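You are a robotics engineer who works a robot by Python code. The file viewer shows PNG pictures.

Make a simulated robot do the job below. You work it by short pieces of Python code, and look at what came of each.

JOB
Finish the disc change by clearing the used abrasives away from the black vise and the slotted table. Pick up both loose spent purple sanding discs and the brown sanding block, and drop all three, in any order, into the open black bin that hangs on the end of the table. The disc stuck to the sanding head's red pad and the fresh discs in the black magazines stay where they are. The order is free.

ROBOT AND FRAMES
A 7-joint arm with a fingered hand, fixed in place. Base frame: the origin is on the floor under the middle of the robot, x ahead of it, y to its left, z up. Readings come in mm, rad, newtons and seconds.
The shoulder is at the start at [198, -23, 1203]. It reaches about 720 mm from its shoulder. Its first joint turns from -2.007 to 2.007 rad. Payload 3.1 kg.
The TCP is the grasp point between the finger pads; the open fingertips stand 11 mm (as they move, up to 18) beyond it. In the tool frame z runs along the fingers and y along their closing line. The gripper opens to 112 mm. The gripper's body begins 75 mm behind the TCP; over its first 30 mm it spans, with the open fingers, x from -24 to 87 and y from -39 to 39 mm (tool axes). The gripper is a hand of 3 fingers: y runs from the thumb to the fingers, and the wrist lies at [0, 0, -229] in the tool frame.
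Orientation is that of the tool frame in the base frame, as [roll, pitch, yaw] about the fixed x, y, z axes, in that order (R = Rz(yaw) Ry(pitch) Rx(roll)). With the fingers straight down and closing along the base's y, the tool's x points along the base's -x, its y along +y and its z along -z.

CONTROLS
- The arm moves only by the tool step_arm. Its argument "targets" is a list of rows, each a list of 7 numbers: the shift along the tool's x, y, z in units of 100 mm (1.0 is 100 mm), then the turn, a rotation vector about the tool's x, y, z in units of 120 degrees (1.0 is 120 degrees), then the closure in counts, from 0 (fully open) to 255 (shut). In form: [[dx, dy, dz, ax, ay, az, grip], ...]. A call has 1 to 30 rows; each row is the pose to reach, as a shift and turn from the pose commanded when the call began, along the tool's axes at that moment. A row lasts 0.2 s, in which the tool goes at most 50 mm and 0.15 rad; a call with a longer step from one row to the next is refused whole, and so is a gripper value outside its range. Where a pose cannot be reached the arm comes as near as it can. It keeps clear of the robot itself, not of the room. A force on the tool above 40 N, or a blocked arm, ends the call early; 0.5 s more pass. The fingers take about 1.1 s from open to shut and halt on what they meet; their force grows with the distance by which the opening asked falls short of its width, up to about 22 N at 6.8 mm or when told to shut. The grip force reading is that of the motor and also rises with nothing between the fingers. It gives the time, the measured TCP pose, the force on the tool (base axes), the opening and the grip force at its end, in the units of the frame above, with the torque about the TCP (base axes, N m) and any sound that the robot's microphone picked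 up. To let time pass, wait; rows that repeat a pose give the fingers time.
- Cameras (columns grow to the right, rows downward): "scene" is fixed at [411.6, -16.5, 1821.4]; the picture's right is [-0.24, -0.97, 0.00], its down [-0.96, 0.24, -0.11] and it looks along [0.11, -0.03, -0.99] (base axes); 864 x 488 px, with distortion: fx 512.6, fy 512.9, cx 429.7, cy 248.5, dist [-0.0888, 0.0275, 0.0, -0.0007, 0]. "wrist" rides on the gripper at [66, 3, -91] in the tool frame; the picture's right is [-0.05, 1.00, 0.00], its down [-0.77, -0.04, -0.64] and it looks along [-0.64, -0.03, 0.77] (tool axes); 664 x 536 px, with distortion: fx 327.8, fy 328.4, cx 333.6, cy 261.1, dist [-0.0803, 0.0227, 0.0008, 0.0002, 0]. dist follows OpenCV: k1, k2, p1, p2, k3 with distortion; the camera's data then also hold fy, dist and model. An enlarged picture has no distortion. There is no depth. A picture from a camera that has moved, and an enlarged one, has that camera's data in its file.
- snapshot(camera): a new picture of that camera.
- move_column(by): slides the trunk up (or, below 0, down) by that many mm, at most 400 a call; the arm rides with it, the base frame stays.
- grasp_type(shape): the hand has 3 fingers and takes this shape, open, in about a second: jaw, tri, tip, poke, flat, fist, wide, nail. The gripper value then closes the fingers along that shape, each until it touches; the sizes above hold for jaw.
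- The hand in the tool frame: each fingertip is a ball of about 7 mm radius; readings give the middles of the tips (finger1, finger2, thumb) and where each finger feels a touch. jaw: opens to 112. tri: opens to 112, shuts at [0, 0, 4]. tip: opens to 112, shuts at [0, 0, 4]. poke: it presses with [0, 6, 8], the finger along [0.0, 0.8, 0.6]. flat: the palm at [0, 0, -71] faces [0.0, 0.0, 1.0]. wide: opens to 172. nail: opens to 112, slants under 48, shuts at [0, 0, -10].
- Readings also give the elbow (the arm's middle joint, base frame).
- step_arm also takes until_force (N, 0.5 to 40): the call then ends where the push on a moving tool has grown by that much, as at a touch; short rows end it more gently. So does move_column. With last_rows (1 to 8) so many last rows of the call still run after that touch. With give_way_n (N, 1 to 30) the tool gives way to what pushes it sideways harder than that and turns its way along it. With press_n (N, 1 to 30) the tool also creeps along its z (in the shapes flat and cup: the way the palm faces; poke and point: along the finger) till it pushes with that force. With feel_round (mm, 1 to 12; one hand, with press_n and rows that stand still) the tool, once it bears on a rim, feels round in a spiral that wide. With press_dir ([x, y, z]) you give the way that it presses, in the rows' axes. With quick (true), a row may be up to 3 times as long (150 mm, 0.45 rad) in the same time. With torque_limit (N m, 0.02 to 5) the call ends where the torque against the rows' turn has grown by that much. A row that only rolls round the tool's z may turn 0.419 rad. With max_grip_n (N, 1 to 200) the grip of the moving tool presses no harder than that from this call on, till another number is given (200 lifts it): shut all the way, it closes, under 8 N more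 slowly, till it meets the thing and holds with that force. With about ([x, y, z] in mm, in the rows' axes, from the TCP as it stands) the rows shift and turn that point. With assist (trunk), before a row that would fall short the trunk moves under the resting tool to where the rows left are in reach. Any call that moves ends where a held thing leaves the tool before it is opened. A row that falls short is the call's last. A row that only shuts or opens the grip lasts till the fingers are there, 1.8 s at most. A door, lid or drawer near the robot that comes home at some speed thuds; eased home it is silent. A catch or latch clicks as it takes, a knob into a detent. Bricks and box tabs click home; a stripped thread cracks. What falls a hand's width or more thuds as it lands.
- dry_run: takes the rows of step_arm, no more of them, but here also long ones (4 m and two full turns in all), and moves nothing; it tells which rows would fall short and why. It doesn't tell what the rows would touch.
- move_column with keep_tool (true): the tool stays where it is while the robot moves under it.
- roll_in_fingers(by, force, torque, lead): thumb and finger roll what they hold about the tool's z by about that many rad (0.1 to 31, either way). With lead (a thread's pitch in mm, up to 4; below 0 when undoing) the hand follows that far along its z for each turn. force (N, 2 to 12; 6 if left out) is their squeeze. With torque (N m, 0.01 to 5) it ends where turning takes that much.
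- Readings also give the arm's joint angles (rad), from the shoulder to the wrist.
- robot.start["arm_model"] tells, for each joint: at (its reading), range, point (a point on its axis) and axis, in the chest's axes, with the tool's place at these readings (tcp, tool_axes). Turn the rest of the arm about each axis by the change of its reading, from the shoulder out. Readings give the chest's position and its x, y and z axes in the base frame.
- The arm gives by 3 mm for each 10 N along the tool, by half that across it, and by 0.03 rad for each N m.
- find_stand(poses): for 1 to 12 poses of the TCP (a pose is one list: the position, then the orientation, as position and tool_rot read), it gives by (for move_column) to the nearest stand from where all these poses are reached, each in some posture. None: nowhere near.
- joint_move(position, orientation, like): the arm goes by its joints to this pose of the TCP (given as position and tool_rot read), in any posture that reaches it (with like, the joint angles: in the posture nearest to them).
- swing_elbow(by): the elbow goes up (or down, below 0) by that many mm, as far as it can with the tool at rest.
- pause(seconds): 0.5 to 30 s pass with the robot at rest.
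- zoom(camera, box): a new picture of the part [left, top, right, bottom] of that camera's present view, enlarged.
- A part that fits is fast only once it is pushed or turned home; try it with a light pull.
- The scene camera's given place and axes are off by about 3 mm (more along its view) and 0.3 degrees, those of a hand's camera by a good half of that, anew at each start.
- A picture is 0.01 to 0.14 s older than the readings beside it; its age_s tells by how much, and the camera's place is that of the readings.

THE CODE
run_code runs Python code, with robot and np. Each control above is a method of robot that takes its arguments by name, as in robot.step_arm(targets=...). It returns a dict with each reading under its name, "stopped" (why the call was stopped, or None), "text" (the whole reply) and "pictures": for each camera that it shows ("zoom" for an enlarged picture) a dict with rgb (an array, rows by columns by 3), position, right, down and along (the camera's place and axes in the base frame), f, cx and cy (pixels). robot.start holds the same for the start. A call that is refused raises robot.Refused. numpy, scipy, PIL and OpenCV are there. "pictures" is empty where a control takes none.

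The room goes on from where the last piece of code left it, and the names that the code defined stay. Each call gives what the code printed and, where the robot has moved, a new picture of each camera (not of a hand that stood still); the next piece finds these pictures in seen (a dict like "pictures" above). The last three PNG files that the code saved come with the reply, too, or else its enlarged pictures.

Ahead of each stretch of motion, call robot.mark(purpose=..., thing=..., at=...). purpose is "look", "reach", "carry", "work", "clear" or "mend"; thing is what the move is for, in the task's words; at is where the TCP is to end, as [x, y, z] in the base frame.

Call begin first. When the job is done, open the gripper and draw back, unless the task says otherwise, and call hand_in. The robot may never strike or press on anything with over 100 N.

Request:
begin()

```text
The code runs in /workdir/runs/start0.
clock: 0.0
position: [364.1, 215.6, 1231.3]
tool_rot: [-3.14, 0.0, 3.139]
contact_force: [-0.3, -0.6, 0.1]
ft_torque: [0.02, -0.04, -0.02]
finger_gap: 112.3
gripper_force: 0.0
shape: jaw
fingertips: [[10.0, 62.0, 4.9], [-10.1, 61.2, 5.1], [0.0, -63.4, 4.2]]
joint angles: [0.166, -1.133, 0.106, 1.576, -0.002, 1.457, -0.604]
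elbow: [228.0, 23.7, 1452.3]
trunk travel left (down, up): [-800.0, 190.0]
chest position: [1.5, 1.9, 1223.1]
chest axes: [[1.0, 0.0, -0.0011], [0.0, 1.0, -0.0016], [0.0011, 0.0016, 1.0]]
at 0 s; pictures: scene, wrist
```

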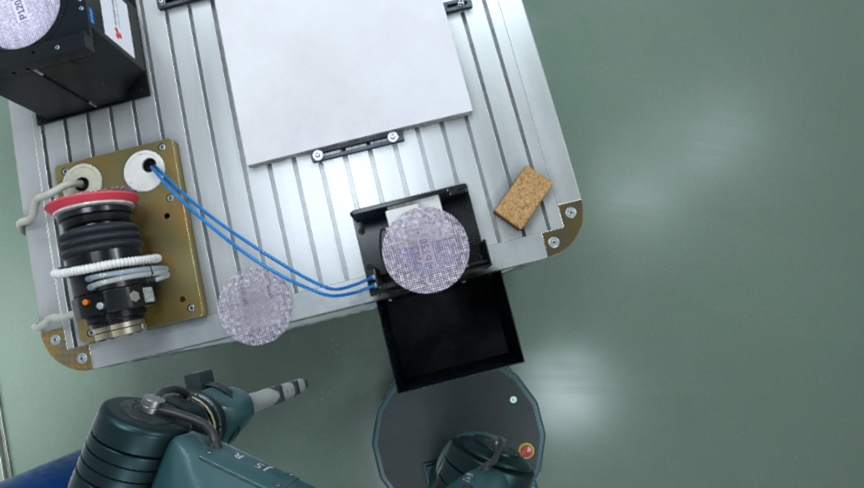

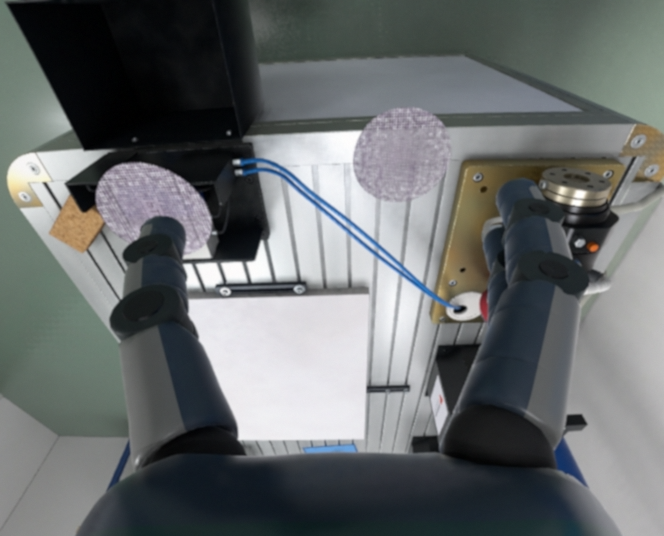

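```python
import numpy as np, cv2, json
from PIL import Image
print(robot.start.keys())
for k,v in robot.start.items():
    if k not in('pictures','text'): print(k, v)
for c,p in robot.start['pictures'].items():
    print(c,{k:(v if k!='rgb' else v.shape) for k,v in p.items()})
Z={}
Z['s1']=robot.zoom(camera='scene',box=[330,160,570,320])['pictures']['zoom']
Z['s2']=robot.zoom(camera='scene',box=[190,240,350,360])['pictures']['zoom']
Z['s3']=robot.zoom(camera='scene',box=[350,250,560,410])['pictures']['zoom']
for k in Z: print(k,{kk:(v if kk!='rgb' else v.shape) for kk,v in Z[k].items()})
```

```text
dict_keys(['stopped', 'text', 'clock', 'position', 'tool_rot', 'contact_force', 'ft_torque', 'finger_gap', 'gripper_force', 'shape', 'fingertips', 'joint angles', 'elbow', 'trunk travel left (down, up)', 'chest position', 'chest axes', 'pictures', 'arm_model'])
stopped None
clock 0.0
position [364.1, 215.6, 1231.3]
tool_rot [-3.14, 0.0, 3.139]
contact_force [-0.3, -0.6, 0.1]
ft_torque [0.02, -0.04, -0.02]
finger_gap 112.3
gripper_force 0.0
shape jaw
fingertips [[10.0, 62.0, 4.9], [-10.1, 61.2, 5.1], [0.0, -63.4, 4.2]]
joint angles [0.166, -1.133, 0.106, 1.576, -0.002, 1.457, -0.604]
elbow [228.0, 23.7, 1452.3]
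trunk travel left (down, up) [-800.0, 190.0]
chest position [1.5, 1.9, 1223.1]
chest axes [[1.0, 0.0, -0.0011], [0.0, 1.0, -0.0016], [0.0011, 0.0016, 1.0]]
arm_model {'at': [0.16598, -1.13202, 0.10734, 1.57568, -0.00105, 1.45683, -0.60336], 'range': [[-1.95477, 1.95477], [-2.35619, 2.35619], [-0.31416, 2.70526], [0.03491, 2.56563], [-2.86234, 2.86234], [-2.00713, 2.00713], [-3.00197, 3.00197]], 'point': [[58.8, -1.7, -99.8], [196.8, -25.0, -19.7], [196.7, -25.0, 0.3], [229.7, 22.7, 231.0], [272.9, 85.1, 256.2], [360.2, 211.4, 239.2], [360.4, 211.6, 169.2]], 'axis': [[0.0011, 0.0016, -1.0], [0.0011, 0.0016, -1.0], [-0.8226, 0.5687, 0.0], [-0.8226, 0.5687, 0.0], [0.5652, 0.8176, -0.11], [-0.8226, 0.5686, -0.001], [0.0029, 0.0025, -1.0]], 'slides': [False, False, False, False, False, False, False], 'tcp': [360.9, 212.0, 10.5], 'tool_axes': [[-1.0, 0.0015, -0.0029], [0.0015, 1.0, 0.0025], [0.0029, 0.0025, -1.0]]}
scene {'position': array([ 411.6,  -16.5, 1821.4]), 'right': array([-0.2415, -0.9704,  0.    ]), 'down': array([-0.9646,  0.24  , -0.1089]), 'along': array([ 0.1056, -0.0263, -0.9941]), 'f': 512.6, 'cx': 429.7, 'cy': 248.5, 'fy': 512.9, 'dist': array([-0.0888,  0.0275,  0.    , -0.0007,  0.    ]), 'model': 'radial', 'age_s': 0.036, 'rgb': (488, 864, 3)}
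wrist {'position': array([ 298.3,  219.7, 1322.2]), 'right': array([ 0.0475,  0.9988, -0.0011]), 'down': array([ 0.7707, -0.036 ,  0.6362]), 'along': array([ 0.6354, -0.0311, -0.7716]), 'f': 327.8, 'cx': 333.6, 'cy': 261.1, 'fy': 328.4, 'dist': array([-0.0803,  0.0227,  0.0008,  0.0002,  0.    ]), 'model': 'radial', 'age_s': 0.019, 'rgb': (536, 664, 3)}
s1 {'position': array([ 411.6,  -16.5, 1821.4]), 'right': array([-0.2415, -0.9704,  0.    ]), 'down': array([-0.9646,  0.24  , -0.1089]), 'along': array([ 0.1056, -0.0263, -0.9941]), 'f': 1544.9, 'cx': 369.4, 'cy': 268.9, 'age_s': 0.036, 'rgb': (486, 864, 3)}
s2 {'position': array([ 411.6,  -16.5, 1821.4]), 'right': array([-0.2415, -0.9704,  0.    ]), 'down': array([-0.9646,  0.24  , -0.1089]), 'along': array([ 0.1056, -0.0263, -0.9941]), 'f': 2034.1, 'cx': 1076.3, 'cy': 34.3, 'age_s': 0.036, 'rgb': (486, 864, 3)}
s3 {'position': array([ 411.6,  -16.5, 1821.4]), 'right': array([-0.2415, -0.9704,  0.    ]), 'down': array([-0.9646,  0.24  , -0.1089]), 'along': array([ 0.1056, -0.0263, -0.9941]), 'f': 1536.6, 'cx': 354.3, 'cy': -4.6, 'age_s': 0.036, 'rgb': (486, 864, 3)}
at 0 s; pictures: 002_zoom.png, 003_zoom.png, 004_zoom.png
```

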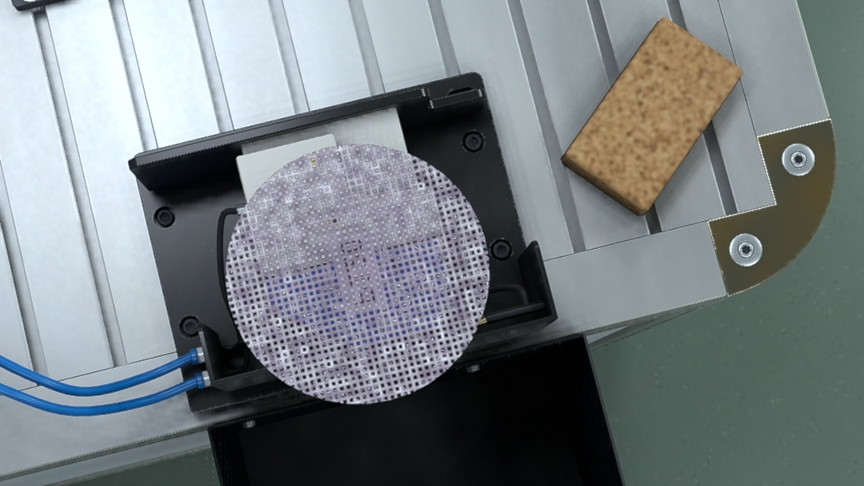

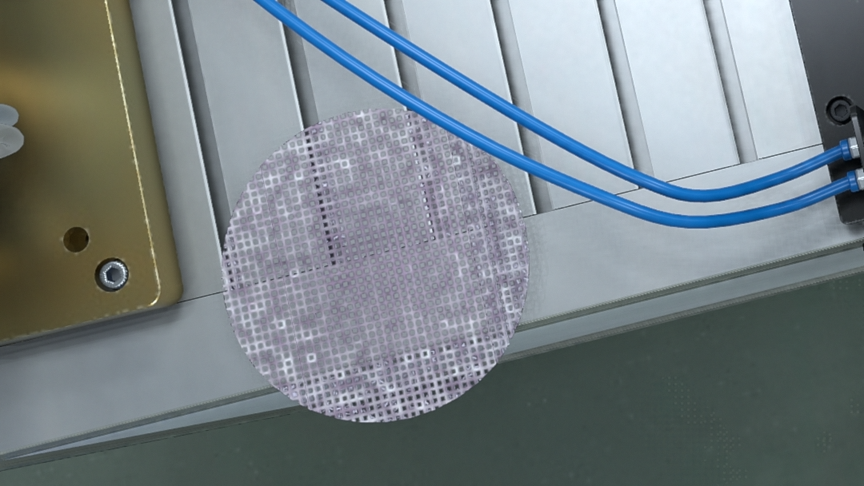

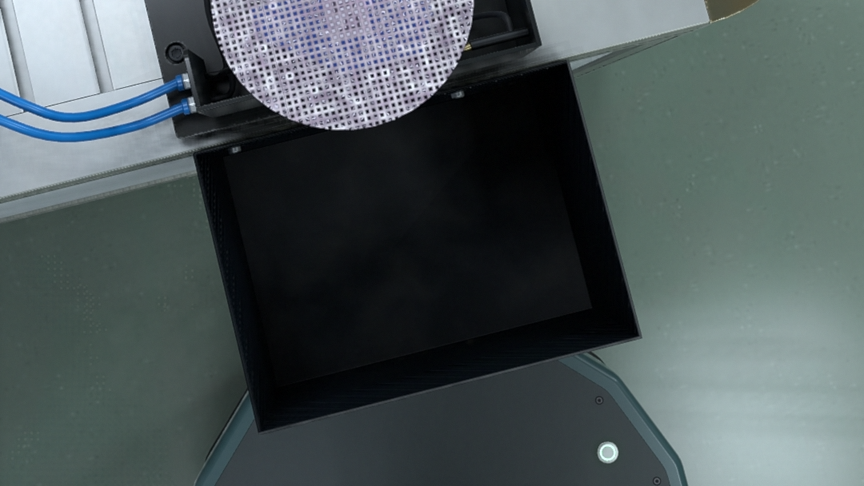

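```python
Z['w1']=robot.zoom(camera='wrist',box=[30,110,290,290])['pictures']['zoom']
Z['w2']=robot.zoom(camera='wrist',box=[320,80,490,220])['pictures']['zoom']
Z['w3']=robot.zoom(camera='wrist',box=[0,0,300,200])['pictures']['zoom']
for k in ['w1','w2','w3']: print(k,{kk:(v if kk!='rgb' else v.shape) for kk,v in Z[k].items()})
```

```text
w1 {'position': array([ 298.3,  219.7, 1322.2]), 'right': array([ 0.0475,  0.9988, -0.0011]), 'down': array([ 0.7707, -0.036 ,  0.6362]), 'along': array([ 0.6354, -0.0311, -0.7716]), 'f': 773.9, 'cx': 767.1, 'cy': 423.2, 'age_s': 0.019, 'rgb': (536, 664, 3)}
w2 {'position': array([ 298.3,  219.7, 1322.2]), 'right': array([ 0.0475,  0.9988, -0.0011]), 'down': array([ 0.7707, -0.036 ,  0.6362]), 'along': array([ 0.6354, -0.0311, -0.7716]), 'f': 1193.2, 'cx': 61.0, 'cy': 685.6, 'age_s': 0.019, 'rgb': (536, 664, 3)}
w3 {'position': array([ 298.3,  219.7, 1322.2]), 'right': array([ 0.0475,  0.9988, -0.0011]), 'down': array([ 0.7707, -0.036 ,  0.6362]), 'along': array([ 0.6354, -0.0311, -0.7716]), 'f': 667.8, 'cx': 732.6, 'cy': 604.2, 'age_s': 0.019, 'rgb': (536, 664, 3)}
at 0 s; pictures: 005_zoom.png, 006_zoom.png, 007_zoom.png
```

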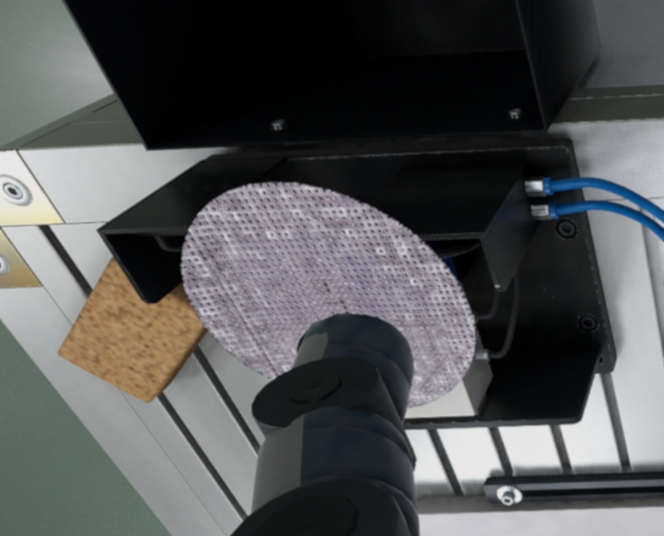

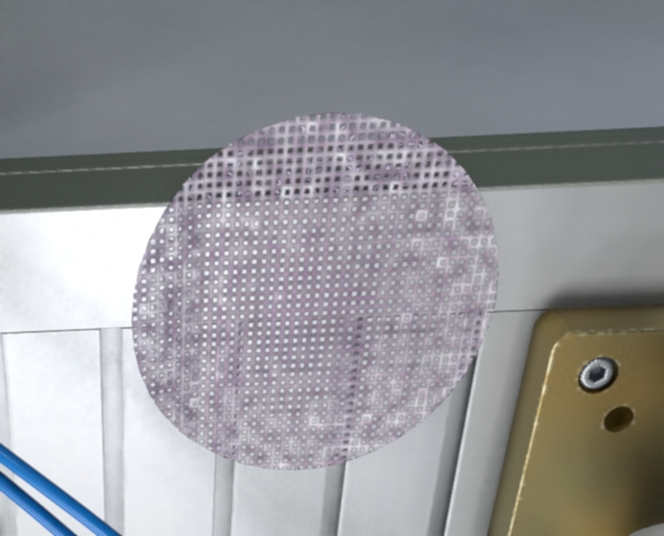

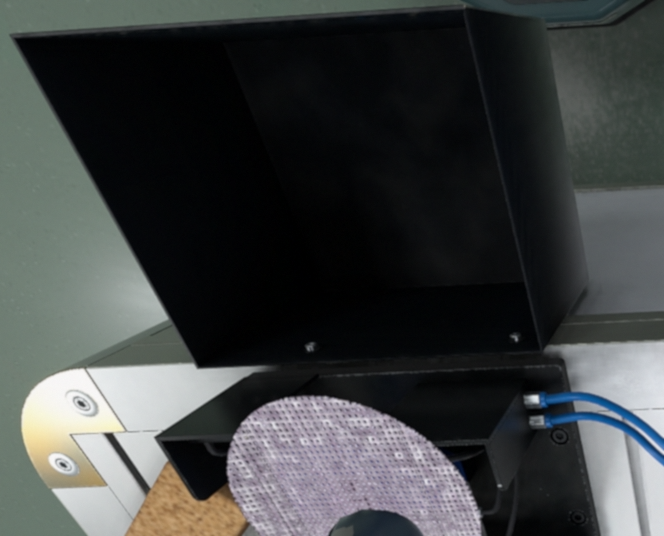

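```python
def ray(p,u,v):
    if 'dist' in p:
        K=np.array([[p['f'],0,p['cx']],[0,p.get('fy',p['f']),p['cy']],[0,0,1]])
        x,y=cv2.undistortPointsIter(np.array([[[u,v]]],float),K,np.array(p['dist']),None,None,(3,100,1e-9))[0,0]
    else:
        x,y=(u-p['cx'])/p['f'],(v-p['cy'])/p['f']
    d=x*p['right']+y*p['down']+p['along']
    return np.array(p['position'],float),d/np.linalg.norm(d)
def onz(p,u,v,z):
    o,d=ray(p,u,v); return o+d*(z-o[2])/d[2]
def tri(*obs):
    A=np.zeros((3,3));b=np.zeros(3);rs=[]
    for p,u,v in obs:
        o,d=ray(p,u,v);M=np.eye(3)-np.outer(d,d);A+=M;b+=M@o;rs.append((o,M))
    X=np.linalg.solve(A,b)
    return X.round(1),[round(float(np.linalg.norm(M@(X-o))),1) for o,M in rs]
def proj(p,X):
    X=np.atleast_2d(np.array(X,float))-p['position']
    c=np.stack([X@p['right'],X@p['down'],X@p['along']],1)
    if 'dist' in p:
        K=np.array([[p['f'],0,p['cx']],[0,p.get('fy',p['f']),p['cy']],[0,0,1]])
        return cv2.projectPoints(c,np.zeros(3),np.zeros(3),K,np.array(p['dist']))[0][:,0]
    return np.stack([c[:,0]/c[:,2]*p['f']+p['cx'],c[:,1]/c[:,2]*p['f']+p['cy']],1)
S0=robot.start['pictures']['scene'];W0=robot.start['pictures']['wrist']
print('corner screw A',tri((Z['s1'],745,249),(Z['w3'],82,403)))
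print('corner screw B',tri((Z['s1'],798,159),(Z['w3'],63,464)))
print('gold screw',tri((Z['s2'],113,274),(Z['w2'],597,374)))
print('gold hole',tri((Z['s2'],76,240),(Z['w2'],619,418)))
print('bin near-right',tri((Z['s3'],640,337),(Z['w3'],13,36)))
print('bin near-left',tri((Z['s3'],259,431),(Z['w3'],465,6)))
print('bin far-left',tri((Z['s3'],194,154),(Z['w3'],541,349)))
print('bin far-right',tri((Z['s3'],569,61),(Z['w3'],197,366)))
print('bin screw',tri((Z['s3'],235,149),(Z['w3'],516,338)),tri((Z['s3'],457,94),(Z['w3'],310,347)))
print('vise scr',tri((Z['s1'],190,326),(Z['w1'],566,229)),tri((Z['s1'],164,216),(Z['w1'],588,322)))
print('vise near wall right top',tri((Z['s1'],556,318),(Z['w1'],100,231)))
print('vise near wall left top',tri((Z['s1'],215,379),(Z['w1'],483,236)))
print('block far right',tri((Z['s1'],742,71),(Z['w1'],59,352)))
print('block far left',tri((Z['s1'],664,17),(Z['w1'],149,402)))
print('slot end',tri((Z['s2'],530,214),(Z['w2'],111,329)))
```

```text
corner screw A (array([ 473.2, -276.8,  842.6]), [3.3, 3.3])
corner screw B (array([ 521.1, -325.2,  842.9]), [3.4, 3.4])
gold screw (array([510.8, 416.4, 883.4]), [2.7, 2.7])
gold hole (array([529.9, 429.5, 884.2]), [2.6, 2.6])
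bin near-right (array([ 269.8, -160.8,  859.8]), [3.4, 3.4])
bin near-left (array([270. ,  80.1, 855.4]), [2.6, 2.6])
bin far-left (array([443.9,  80.4, 863. ]), [3.1, 3.1])
bin far-right (array([ 444.3, -161. ,  860.5]), [3.5, 3.5])
bin screw (array([442.2,  57.1, 839.7]), [4.0, 4.0]) (array([441.5, -89.3, 841. ]), [3.2, 3.2])
vise scr (array([508.7,  77.7, 860.2]), [3.6, 3.6]) (array([579.8,  77.8, 858.7]), [3.3, 3.3])
vise near wall right top (array([ 455. , -133.1,  953.1]), [3.9, 3.9])
vise near wall left top (array([467.5,  62.1, 952.6]), [3.9, 3.9])
block far right (array([ 580.9, -298.1,  867.6]), [3.4, 3.4])
block far left (array([ 626.6, -258.9,  868.4]), [4.0, 4.0])
slot end (array([493.9, 229.3, 858.7]), [0.9, 0.9])
at 0 s; pictures: none, as the robot has not moved
```

```python
def save(name,img,gamma=1.0,scale=1):
    a=(255*(img/255.)**gamma).clip(0,255).astype(np.uint8)
    if scale!=1: a=cv2.resize(a,None,fx=scale,fy=scale,interpolation=cv2.INTER_CUBIC)
    Image.fromarray(a).save(name)
save('a.png',Z['s1']['rgb'],0.5,1.5)
save('b.png',Z['w1']['rgb'],0.5,1.5)
save('c.png',Z['s3']['rgb'],0.4,1.5)
```

```text
at 0 s; pictures: a.png, b.png, c.png
```

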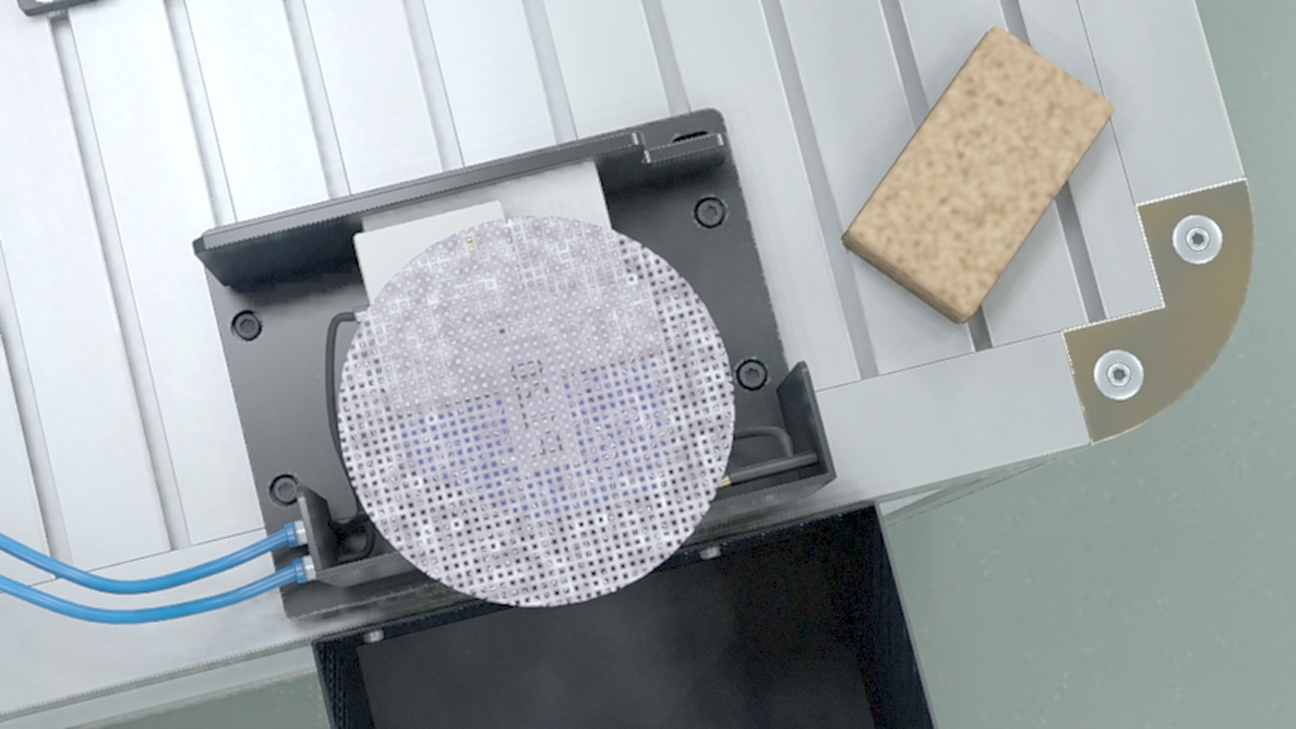

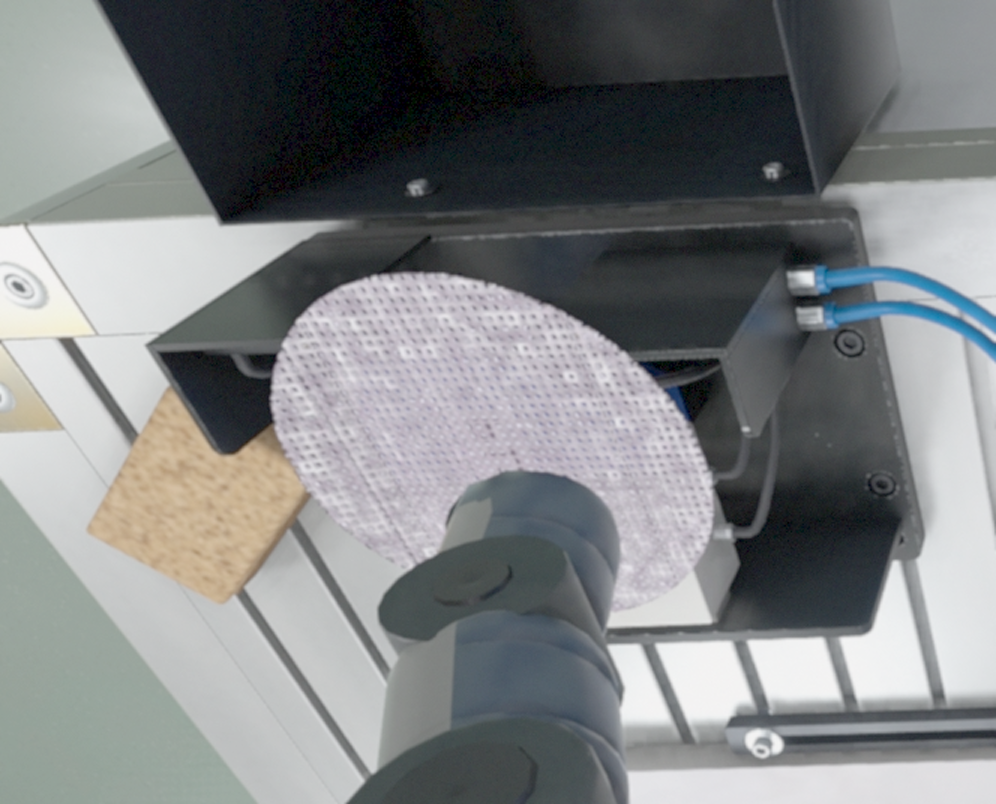

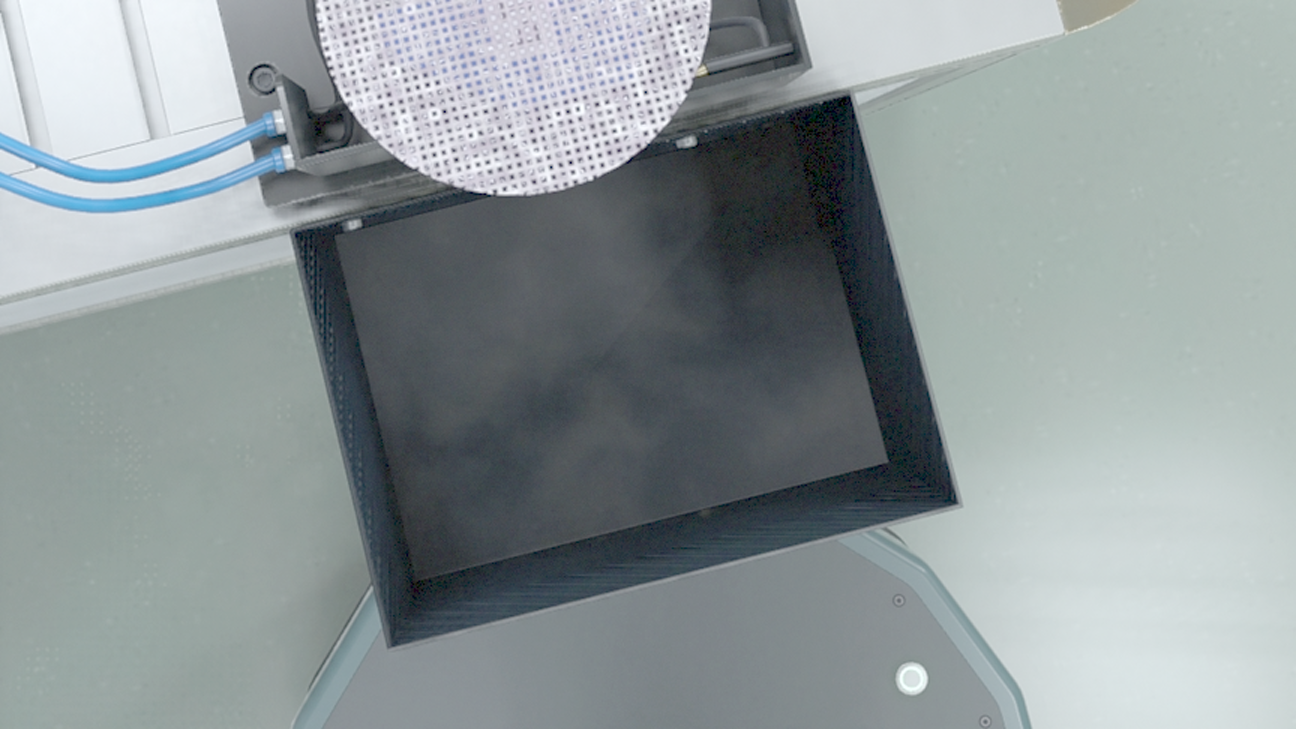

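```python
from scipy.optimize import least_squares
from scipy.spatial.transform import Rotation as Ro
from scipy import ndimage as ndi
def purple(img):
    a=cv2.GaussianBlur(img.astype(np.float32),(0,0),1.0)
    return ((a[...,0]+a[...,2])/2-a[...,1])
def outline(p,ell,span=8,n=120,skip=None):
    # refine rough ellipse by purple-ness edge
    m=purple(p['rgb']); (cx,cy),(A,B),ang=ell; ang=np.radians(ang); pts=[]
    for t in np.linspace(0,2*np.pi,n,endpoint=False):
        e=np.array([A/2*np.cos(t),B/2*np.sin(t)]); nn=np.array([np.cos(t)/A,np.sin(t)/B]); nn/=np.linalg.norm(nn)
        Rm=np.array([[np.cos(ang),-np.sin(ang)],[np.sin(ang),np.cos(ang)]]); e=Rm@e+[cx,cy]; nn=Rm@nn
        pts.append(e)
    return np.array(pts)
man={'s1':[(226,283),(234,234),(260,187),(300,157),(357,144),(408,153),(452,183),(481,225),(490,270),(481,321),(455,362),(415,392),(360,405),(310,396),(268,370),(238,328)],
'w1':[(181,262),(190,220),(215,195),(250,183),(280,181),(330,190),(380,213),(420,241),(450,273),(470,308),(476,340),(468,374),(445,397),(412,406),(205,328),(240,360),(187,295)],
's2':[(222,285),(230,225),(260,165),(310,125),(375,107),(480,148),(515,190),(529,250),(520,315),(490,368),(440,407),(375,422),(320,413),(268,382),(235,335)],
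'w2':[(132,320),(142,255),(175,195),(225,148),(280,121),(340,112),(400,123),(450,155),(485,205),(498,265),(489,325),(465,378),(420,427),(360,459),(295,470),(235,460),(180,428),(145,378)]}
ims=[]
for k in man:
    im=cv2.resize(Z[k]['rgb'],None,fx=2,fy=2,interpolation=cv2.INTER_CUBIC)
    e=cv2.fitEllipse(np.array(man[k],np.float32)); print(k,e)
    for q in outline(Z[k],e,n=60): cv2.circle(im,tuple(np.round(q*2+0.5).astype(int)),2,(255,0,0),-1)
    c=np.array(e[0])*2; h=400
    im=np.pad(im,((h,h),(h,h),(0,0)))[int(c[1]):int(c[1])+2*h,int(c[0]):int(c[0])+2*h]
    ims.append(im)
Image.fromarray(np.vstack([np.hstack(ims[:2]),np.hstack(ims[2:])])).save('a.png')
def circ(P):
    A=np.c_[2*P[:,:2],np.ones(len(P))];s=np.linalg.lstsq(A,(P[:,:2]**2).sum(1),rcond=None)[0]
    r=np.sqrt(s[2]+s[0]**2+s[1]**2);return s[:2].round(1),round(r,2),round(np.std(np.linalg.norm(P[:,:2]-s[:2],axis=1)),2)
for k,zs in [('s1',[950,960,970]),('w1',[950,960,970]),('s2',[850,860,870]),('w2',[850,860,870])]:
    for z in zs: print(k,z,circ(np.array([onz(Z[k],u,v,z) for u,v in man[k]])))
```

```text
s1 ((358.1700744628906, 274.2985534667969), (261.0604248046875, 263.7283020019531), 77.04145812988281)
w1 ((326.7906494140625, 297.2872314453125), (200.90130615234375, 317.7915344238281), 117.37980651855469)
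s2 ((375.8786926269531, 265.2645263671875), (305.34637451171875, 317.6460266113281), 27.141618728637695)
w2 ((315.46771240234375, 291.5928039550781), (339.6177673339844, 383.92242431640625), 49.93780517578125)
s1 950 (array([503.4, -32.8]), np.float64(74.63), np.float64(0.26))
s1 960 (array([502.3, -32.6]), np.float64(73.77), np.float64(0.26))
s1 970 (array([501.3, -32.4]), np.float64(72.91), np.float64(0.26))
w1 950 (array([513. , -33.4]), np.float64(75.62), np.float64(1.66))
w1 960 (array([507.3, -26.6]), np.float64(73.59), np.float64(1.61))
w1 970 (array([501.5, -19.8]), np.float64(71.56), np.float64(1.57))
s2 850 (array([488.6, 306.8]), np.float64(73.61), np.float64(0.63))
s2 860 (array([487.8, 303.5]), np.float64(72.85), np.float64(0.62))
s2 870 (array([487. , 300.1]), np.float64(72.1), np.float64(0.62))
w2 850 (array([493.6, 312.6]), np.float64(73.97), np.float64(0.54))
w2 860 (array([489.4, 310.7]), np.float64(72.4), np.float64(0.53))
w2 870 (array([485.3, 308.7]), np.float64(70.83), np.float64(0.52))
at 0 s; pictures: a.png
```

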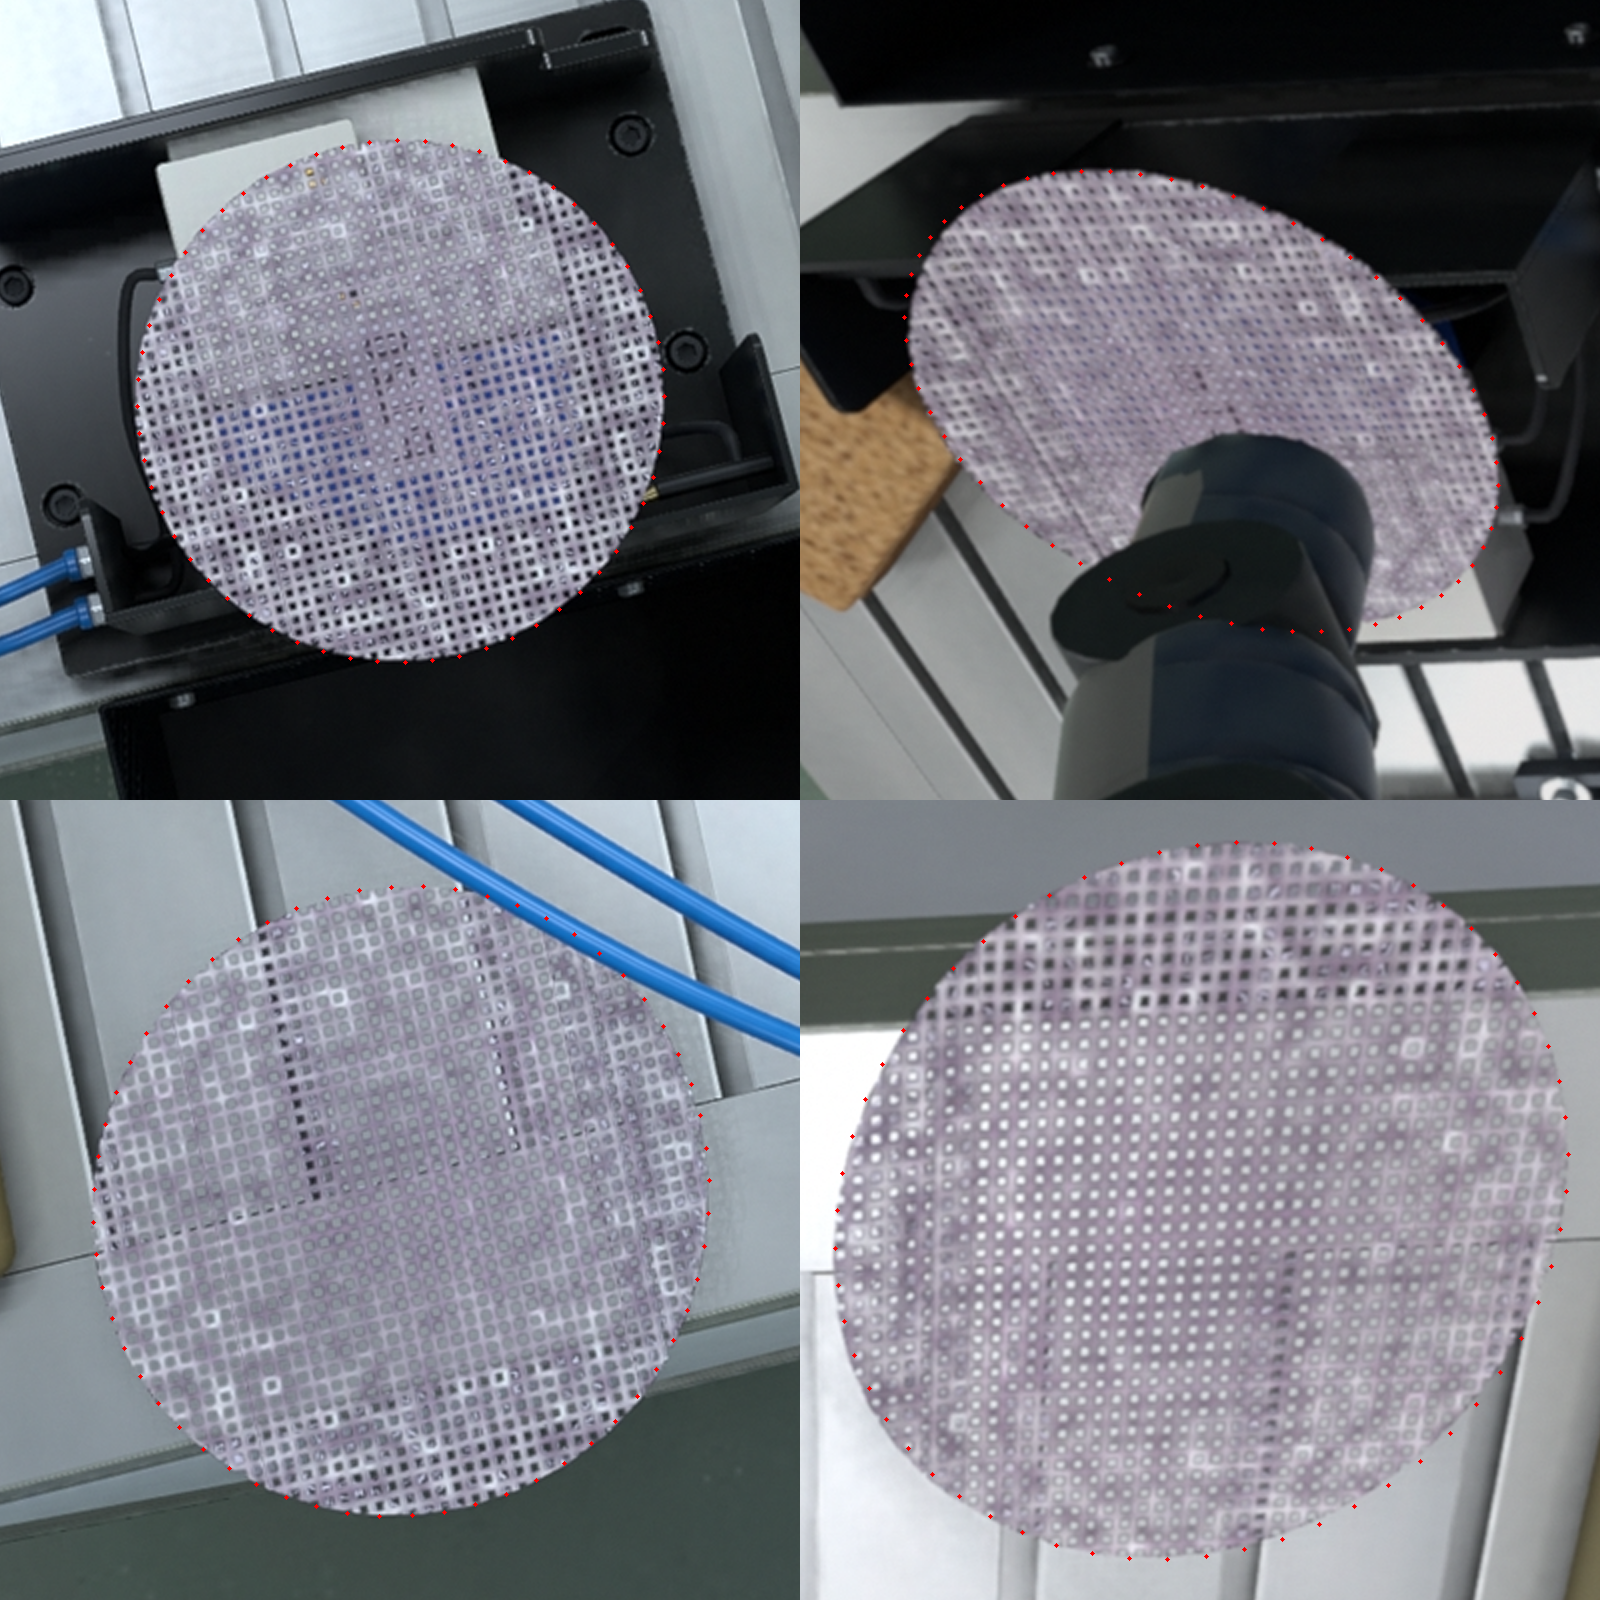

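```python
for z in (870,880): 
    P=np.array([onz(Z['s1'],u,v,z) for u,v in [(664,17),(743,71),(644,207),(563,155)]]);print(z,P.round(1),P.mean(0).round(1),[round(np.linalg.norm(P[i]-P[i-1]),1) for i in range(4)], np.degrees(np.arctan2(*(P[0]-P[1]+P[3]-P[2])[1::-1])))
for z in (640,660,680): print(z,onz(Z['s3'],591,307,z).round(),onz(Z['s3'],276,387,z).round())
AM=robot.start['arm_model']
q0=np.array(AM['at']);pts=np.array(AM['point']);axs=np.array(AM['axis']);axs/=np.linalg.norm(axs,axis=1)[:,None]
rng=np.array(AM['range']);T0=np.array(AM['tcp']);R0=Ro.from_matrix(np.array(AM['tool_axes']).T).as_matrix()
CH=np.array(robot.start['chest position'])
def fk(q,ch=CH):
    R=np.eye(3);t=np.zeros(3);J=[]
    for i in range(7):
        J.append(R@pts[i]+t+ch)
        Ri=Ro.from_rotvec(axs[i]*(q[i]-q0[i])).as_matrix()
        t=R@(pts[i]-Ri@pts[i])+t;R=R@Ri
    return R@T0+t+ch,R@R0,np.array(J)
def ik(p,R,qs,ch=CH,w=1.0):
    def f(q):
        a,b,_=fk(q,ch)
        return np.r_[a-p,300*Ro.from_matrix(b@R.T).as_rotvec(),w*(q-qs)]
    s=least_squares(f,np.clip(qs,rng[:,0]+1e-3,rng[:,1]-1e-3),bounds=(rng[:,0],rng[:,1]))
    return s.x,np.linalg.norm(s.fun[:6])
def Rzy(z,y):
    z=np.array(z,float);z/=np.linalg.norm(z);y=np.array(y,float);y-=z*(y@z);y/=np.linalg.norm(y)
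    return np.c_[np.cross(y,z),y,z]
def rpy(R): return Ro.from_matrix(R).as_euler('xyz').tolist()
def Rm(e): return Ro.from_euler('xyz',e).as_matrix()
np.set_printoptions(precision=2,suppress=True,linewidth=160)
def Rdown(a): return Rzy([0,0,-1],[np.cos(np.radians(a)),np.sin(np.radians(a)),0])
def Rhor(yaw,up,pitch=0):
    y,p=np.radians([yaw,pitch]); z=np.array([np.cos(y)*np.cos(p),np.sin(y)*np.cos(p),-np.sin(p)])
    u=np.array([np.cos(y)*np.sin(p),np.sin(y)*np.sin(p),np.cos(p)])
    return Rzy(z,u*up)
cands={'block':([570,-255,868],Rdown(40)),'bin':([352,-40,830],Rdown(40))}
for up in (1,-1):
    for yaw in (-30,0,30):
        cands[f'vise{up},{yaw}']=([443,-33,957],Rhor(yaw,up))
        cands[f'tab{up},{yaw}']=([432,308,858],Rhor(yaw,up))
for k,(p,R) in cands.items():
    print(k,robot.find_stand(poses=[list(p)+rpy(R)])['text'][:200].replace('\n',' | '))
```

```text
870 [[ 622.9 -260.6  870. ]
 [ 577.4 -299.7  870. ]
 [ 509.  -216.8  870. ]
 [ 552.9 -176.3  870. ]] [ 565.5 -238.3  870. ] [np.float64(109.6), np.float64(60.0), np.float64(107.4), np.float64(59.8)] 41.678186981716784
880 [[ 620.7 -258.   880. ]
 [ 575.6 -296.7  880. ]
 [ 508.  -214.7  880. ]
 [ 551.4 -174.6  880. ]] [ 563.9 -236.   880. ] [np.float64(108.4), np.float64(59.4), np.float64(106.3), np.float64(59.1)] 41.67818698171679
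640 [ 264. -164.  640.] [264.  81. 640.]
660 [ 266. -162.  660.] [266.  79. 660.]
680 [ 269. -159.  680.] [269.  78. 680.]
block by: -100.0
bin by: 0.0
vise1,-30 by: 0.0
tab1,-30 by: -300.0
vise1,0 by: 0.0
tab1,0 by: -200.0
vise1,30 by: 0.0
tab1,30 by: -100.0
vise-1,-30 by: 0.0
tab-1,-30 by: -300.0
vise-1,0 by: 0.0
tab-1,0 by: -200.0
vise-1,30 by: 0.0
tab-1,30 by: -100.0
at 0 s; pictures: scene, wrist
```

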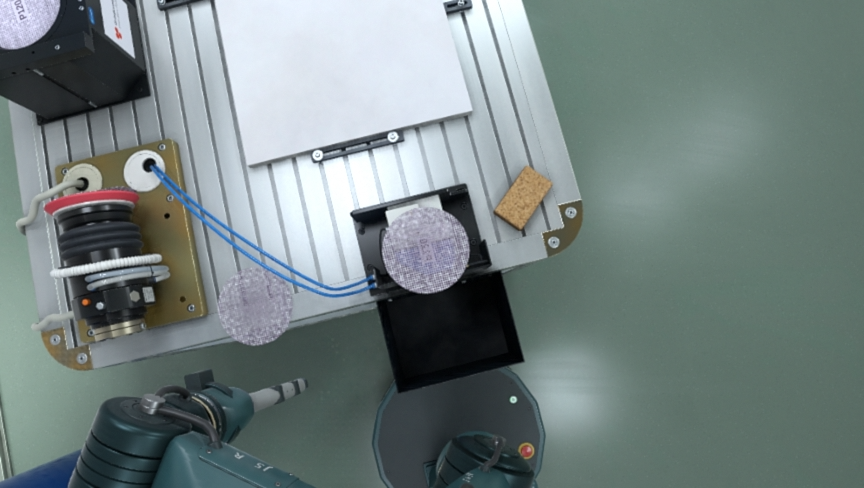

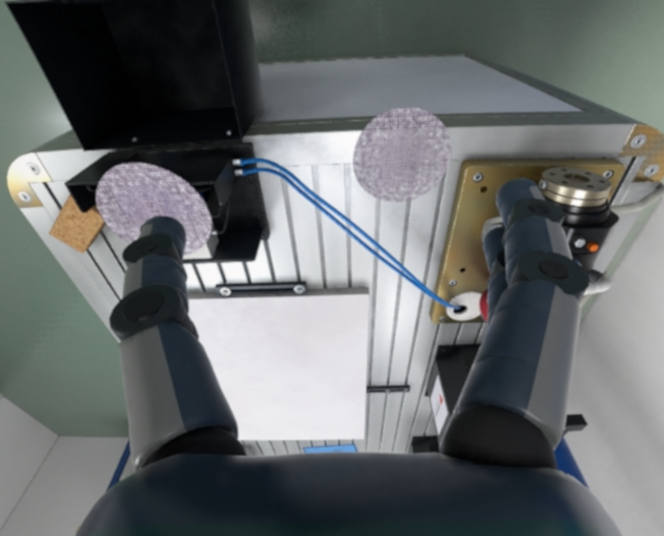

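```python
rs=np.random.default_rng(0)
def allik(p,R,dz,n=25):
    ch=CH+[0,0,dz];out=[]
    for i in range(n):
        qs=rs.uniform(rng[:,0],rng[:,1])
        q,e=ik(np.array(p,float),R,qs,ch,w=0.01)
        if e<1: out.append(q)
    return np.array(out)
for k in ['block','bin','vise1,-30','vise1,0','vise1,30','tab1,0','tab1,30']:
    p,R=cands[k]
    for dz in (0,-100,-200):
        o=allik(p,R,dz,14)
        print(k,dz,len(o))
        if len(o):
            o=o[np.argsort(o[:,0])]
            for q in o[::max(1,len(o)//4)]:
                J=fk(q,CH+[0,0,dz])[2];print('    ',q,'sh',J[2].round(),'el',J[3].round(),'wr',J[5].round())
```

```text
0.68] sh [ 198.  -26. 1123.] el [ 292.  190. 1154.] wr [245.  81. 957.]
     [ 0.44  1.52  2.71  2.42 -1.62 -1.69 -1.99] sh [ 187.  -60. 1123.] el [ 161. -123.  896.] wr [245.  81. 957.]
vise1,-30 -200 6
     [-1.73  2.    0.69  2.42  0.26 -1.55 -0.01] sh [  38.  138. 1023.] el [ 207.   91. 1183.] wr [245.  81. 957.]
     [-1.66  1.95  0.69  2.47  0.24 -1.58  0.  ] sh [  47.  140. 1023.] el [ 215.   90. 1184.] wr [245.  81. 957.]
     [-1.5   1.82  0.68  2.57  0.2  -1.67  0.02] sh [  70.  140. 1024.] el [ 235.   84. 1186.] wr [245.  81. 957.]
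     [ 0.67 -1.82  0.68  2.57  1.67 -1.56  0.1 ] sh [ 170.  -87. 1023.] el [ 240.   72. 1186.] wr [245.  81. 957.]
     [ 1.43 -2.36  0.77  2.13 -1.69  1.54  2.9 ] sh [  80. -139. 1023.] el [ 192.   12. 1169.] wr [245.  81. 957.]
     [ 1.43 -2.36  0.77  2.13  1.45 -1.54 -0.24] sh [  80. -139. 1023.] el [ 193.   12. 1169.] wr [245.  81. 957.]
vise1,0 0 11
     [-1.46  2.36  1.59  1.76 -0.9  -1.7  -0.16] sh [  76.  139. 1224.] el [ 223.  -44. 1186.] wr [214. -33. 957.]
     [-0.88  2.02  1.64  1.99 -1.19 -1.77 -0.45] sh [ 150.  108. 1224.] el [ 246. -104. 1173.] wr [214. -33. 957.]
     [-0.34  1.65  1.79  2.15 -1.38 -1.76 -0.78] sh [ 192.   47. 1224.] el [ 251. -168. 1139.] wr [214. -33. 957.]
     [-0.08  1.34  1.9   2.19  1.75  1.82  2.21] sh [ 200.   11. 1223.] el [ 264. -191. 1116.] wr [214. -33. 957.]
     [ 0.06  0.99  1.96  2.21 -1.28 -2.01 -0.96] sh [ 200.   -9. 1223.] el [ 302. -187. 1103.] wr [214. -33. 957.]
     [ 1.32  1.11  2.71  1.98 -1.6  -0.71 -1.54] sh [  95. -136. 1223.] el [  43. -180.  995.] wr [214. -33. 957.]
vise1,0 -100 9
     [-1.39  2.32  1.16  2.19 -0.94 -1.7  -0.17] sh [  86.  138. 1124.] el [ 223.  -46. 1186.] wr [214. -33. 957.]
     [-0.48  1.76  1.35  2.57 -1.36 -1.77 -0.75] sh [ 184.   65. 1124.] el [ 253. -162. 1143.] wr [214. -33. 957.]
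     [ 1.06 -1.86  1.29  2.51 -2.22  2.01 -2.63] sh [ 129. -122. 1123.] el [ 292.   48. 1157.] wr [214. -33. 957.]
     [ 1.28  1.14  2.71  2.42 -1.14 -0.82 -2.16] sh [ 100. -134. 1123.] el [  49. -180.  895.] wr [214. -33. 957.]
     [ 1.81 -2.31  1.16  2.19  0.51 -1.76  0.1 ] sh [  27. -136. 1123.] el [ 228.  -26. 1186.] wr [214. -33. 957.]
vise1,0 -200 3
     [-1.46  2.36  0.7   2.39 -0.89 -1.54  0.04] sh [  75.  139. 1024.] el [ 186.    1. 1182.] wr [214. -33. 957.]
     [-1.38  2.31  0.69  2.43 -0.93 -1.56  0.01] sh [  87.  138. 1024.] el [ 192.   -4. 1184.] wr [214. -33. 957.]
     [ 1.62 -2.21  0.68  2.52  0.59 -1.62  0.03] sh [  53. -140. 1023.] el [ 198.  -44. 1186.] wr [214. -33. 957.]
vise1,30 0 11
     [-1.25  2.36  1.65  1.28 -1.63 -1.58  0.22] sh [ 105.  133. 1224.] el [ 208.  -75. 1172.] wr [ 245. -147.  957.]
     [-0.85  2.07  1.6   1.54 -1.75 -1.57  0.01] sh [ 152.  105. 1224.] el [ 233. -115. 1184.] wr [ 245. -147.  957.]
     [-0.08  1.38  1.63  1.96 -1.8  -1.46 -0.43] sh [ 200.   12. 1223.] el [ 263. -213. 1176.] wr [ 245. -147.  957.]
     [ 0.53  0.34  1.75  2.12 -1.44 -1.68 -0.72] sh [ 181.  -71. 1223.] el [ 326. -244. 1149.] wr [ 245. -147.  957.]
     [ 0.75 -0.18  1.75  2.13  1.94  1.88  2.46] sh [ 163.  -95. 1223.] el [ 353. -217. 1147.] wr [ 245. -147.  957.]
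     [ 1.95 -1.88  1.58  1.69 -0.6  -1.68 -0.08] sh [   8. -130. 1223.] el [ 242. -147. 1187.] wr [ 245. -147.  957.]
vise1,30 -100 8
     [-0.09  1.39  1.2   2.37  1.34  1.47  2.72] sh [ 200.   13. 1123.] el [ 262. -210. 1177.] wr [ 245. -147.  957.]
     [ 0.02 -1.88  2.71  2.42  1.66 -1.78  2.  ] sh [ 200.   -2. 1123.] el [180.  64. 896.] wr [ 245. -147.  957.]
     [ 1.27 -1.17  1.24  2.45 -0.7  -2.01 -0.34] sh [ 102. -134. 1123.] el [ 334. -156. 1168.] wr [ 245. -147.  957.]
     [ 1.47 -1.42  1.2   2.36 -0.61 -1.91 -0.23] sh [  74. -139. 1123.] el [ 305. -151. 1179.] wr [ 245. -147.  957.]
vise1,30 -200 3
     [-1.25  2.36  0.84  1.92 -1.63 -1.59  0.38] sh [ 104.  133. 1024.] el [ 193.  -44. 1155.] wr [ 245. -147.  957.]
     [-1.25  2.36  0.84  1.92  1.52  1.59 -2.76] sh [ 104.  133. 1024.] el [ 193.  -44. 1155.] wr [ 245. -147.  957.]
     [-0.68  1.94  0.73  2.27  1.36  1.6  -3.  ] sh [ 169.   88. 1024.] el [ 225.  -85. 1177.] wr [ 245. -147.  957.]
tab1,0 0 11
     [-1.95  1.22  2.12  0.82  0.75 -1.42 -0.14] sh [   8.  130. 1223.] el [ 144.  254. 1073.] wr [203. 308. 858.]
     [-1.87  1.12  2.09  0.91  0.76 -1.47 -0.1 ] sh [  19.  134. 1223.] el [ 156.  263. 1078.] wr [203. 308. 858.]
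     [-1.69  0.88  2.06  1.06  0.81 -1.55 -0.02] sh [  43.  139. 1223.] el [ 176.  279. 1084.] wr [203. 308. 858.]
     [-0.4  -1.11  2.09  0.91  1.52 -1.56 -0.14] sh [ 189.   55. 1224.] el [ 199.  243. 1078.] wr [203. 308. 858.]
     [-0.16 -1.4   2.22  0.52  1.56 -1.56 -0.4 ] sh [ 198.   22. 1223.] el [ 201.  189. 1054.] wr [203. 308. 858.]
     [-0.13 -1.43  2.39  0.18 -1.58  1.56  2.56] sh [ 199.   18. 1223.] el [ 201.  155. 1029.] wr [203. 308. 858.]
tab1,0 -100 7
     [-1.95  1.22  1.59  1.57  0.74 -1.58  0.01] sh [   8.  130. 1123.] el [ 181.  288. 1086.] wr [203. 308. 858.]
     [-1.95  1.22  1.59  1.57  0.74 -1.58  0.01] sh [   8.  130. 1123.] el [ 181.  288. 1086.] wr [203. 308. 858.]
     [-1.62  0.78  1.58  1.75 -2.29  1.7  -3.  ] sh [  53.  140. 1124.] el [ 210.  315. 1087.] wr [203. 308. 858.]
     [-0.55 -0.93  1.58  1.7  -1.67  1.58 -3.  ] sh [ 180.   73. 1124.] el [ 203.  307. 1088.] wr [203. 308. 858.]
     [-0.07 -1.49  1.62  1.38 -1.58  1.57  3.  ] sh [ 200.   10. 1123.] el [ 202.  243. 1078.] wr [203. 308. 858.]
     [ 0.42 -1.95  1.81  0.8   1.54 -1.55 -0.53] sh [ 188.  -58. 1123.] el [ 197.  164. 1036.] wr [203. 308. 858.]
     [ 0.54 -2.05  2.16  0.03 -1.6   1.52  2.2 ] sh [ 180.  -72. 1123.] el [191. 105. 964.] wr [203. 308. 858.]
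tab1,0 -200 10
     [-1.95  1.22  1.17  1.97  0.74 -1.57 -0.  ] sh [   8.  130. 1023.] el [ 178.  285. 1085.] wr [203. 308. 858.]
     [-1.76  0.97  1.16  2.08  0.79 -1.64  0.07] sh [  34.  138. 1023.] el [ 196.  300. 1087.] wr [203. 308. 858.]
     [-1.41  0.46  1.16  2.22  0.97 -1.71  0.2 ] sh [  83.  138. 1024.] el [ 215.  325. 1087.] wr [203. 308. 858.]
     [-0.6  -0.85  1.16  2.13 -1.69  1.59 -3.  ] sh [ 175.   79. 1024.] el [ 203.  307. 1088.] wr [203. 308. 858.]
     [ 0.76 -2.23  1.47  0.99 -1.65  1.51  2.46] sh [ 162.  -96. 1023.] el [ 186.  140. 1013.] wr [203. 308. 858.]
tab1,30 0 9
     [-1.63  1.34  2.04  1.27 -0.24 -1.74 -0.04] sh [  52.  140. 1224.] el [ 240.  195. 1087.] wr [234. 194. 858.]
     [-1.33  0.94  2.06  1.41 -0.14 -1.89 -0.05] sh [  94.  136. 1224.] el [ 272.  209. 1084.] wr [234. 194. 858.]
     [ 0.09 -1.5   2.04  1.19  0.89 -1.62  0.07] sh [ 200.  -13. 1223.] el [ 231.  180. 1087.] wr [234. 194. 858.]
     [ 0.65 -2.    2.46  0.03  0.94 -1.15 -0.51] sh [ 171.  -85. 1223.] el [ 198.   34. 1019.] wr [234. 194. 858.]
     [ 0.68 -2.03  2.25  0.45  0.87 -1.28 -0.33] sh [ 169.  -88. 1223.] el [ 205.   70. 1049.] wr [234. 194. 858.]
tab1,30 -100 11
     [-1.95  1.68  1.58  1.71 -0.25 -1.71 -0.04] sh [   8.  130. 1123.] el [ 234.  193. 1088.] wr [234. 194. 858.]
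     [-0.5  -0.7   1.67  2.04 -2.39  2.01 -2.76] sh [ 183.   67. 1124.] el [ 269.  281. 1067.] wr [234. 194. 858.]
     [-0.3   2.12  2.71  1.99 -1.59 -0.79 -1.54] sh [ 194.   41. 1123.] el [177. -25. 896.] wr [234. 194. 858.]
     [ 0.31 -1.71  1.58  1.69  0.88 -1.65  0.1 ] sh [ 193.  -43. 1123.] el [ 233.  189. 1088.] wr [234. 194. 858.]
     [ 0.85 -2.16  1.64  1.31 -2.35  1.43  3.  ] sh [ 152. -105. 1123.] el [ 213.  119. 1074.] wr [234. 194. 858.]
     [ 1.09 -2.33  1.69  1.11  0.75 -1.32 -0.22] sh [ 125. -124. 1123.] el [ 199.   93. 1061.] wr [234. 194. 858.]
tab1,30 -200 12
     [-1.43  1.09  1.2   2.38 -0.2  -2.01 -0.09] sh [  79.  139. 1024.] el [ 298.  216. 1077.] wr [234. 194. 858.]
     [-0.48 -0.73  1.25  2.47  0.77 -2.01  0.39] sh [ 184.   65. 1024.] el [ 268.  283. 1067.] wr [234. 194. 858.]
     [ 0.36 -1.75  1.16  2.05  0.88 -1.62  0.06] sh [ 191.  -49. 1023.] el [ 231.  177. 1087.] wr [234. 194. 858.]
     [ 0.89 -2.18  1.22  1.7   0.78 -1.42 -0.15] sh [ 148. -109. 1023.] el [ 212.  115. 1073.] wr [234. 194. 858.]
at 0 s; pictures: none, as the robot has not moved
```

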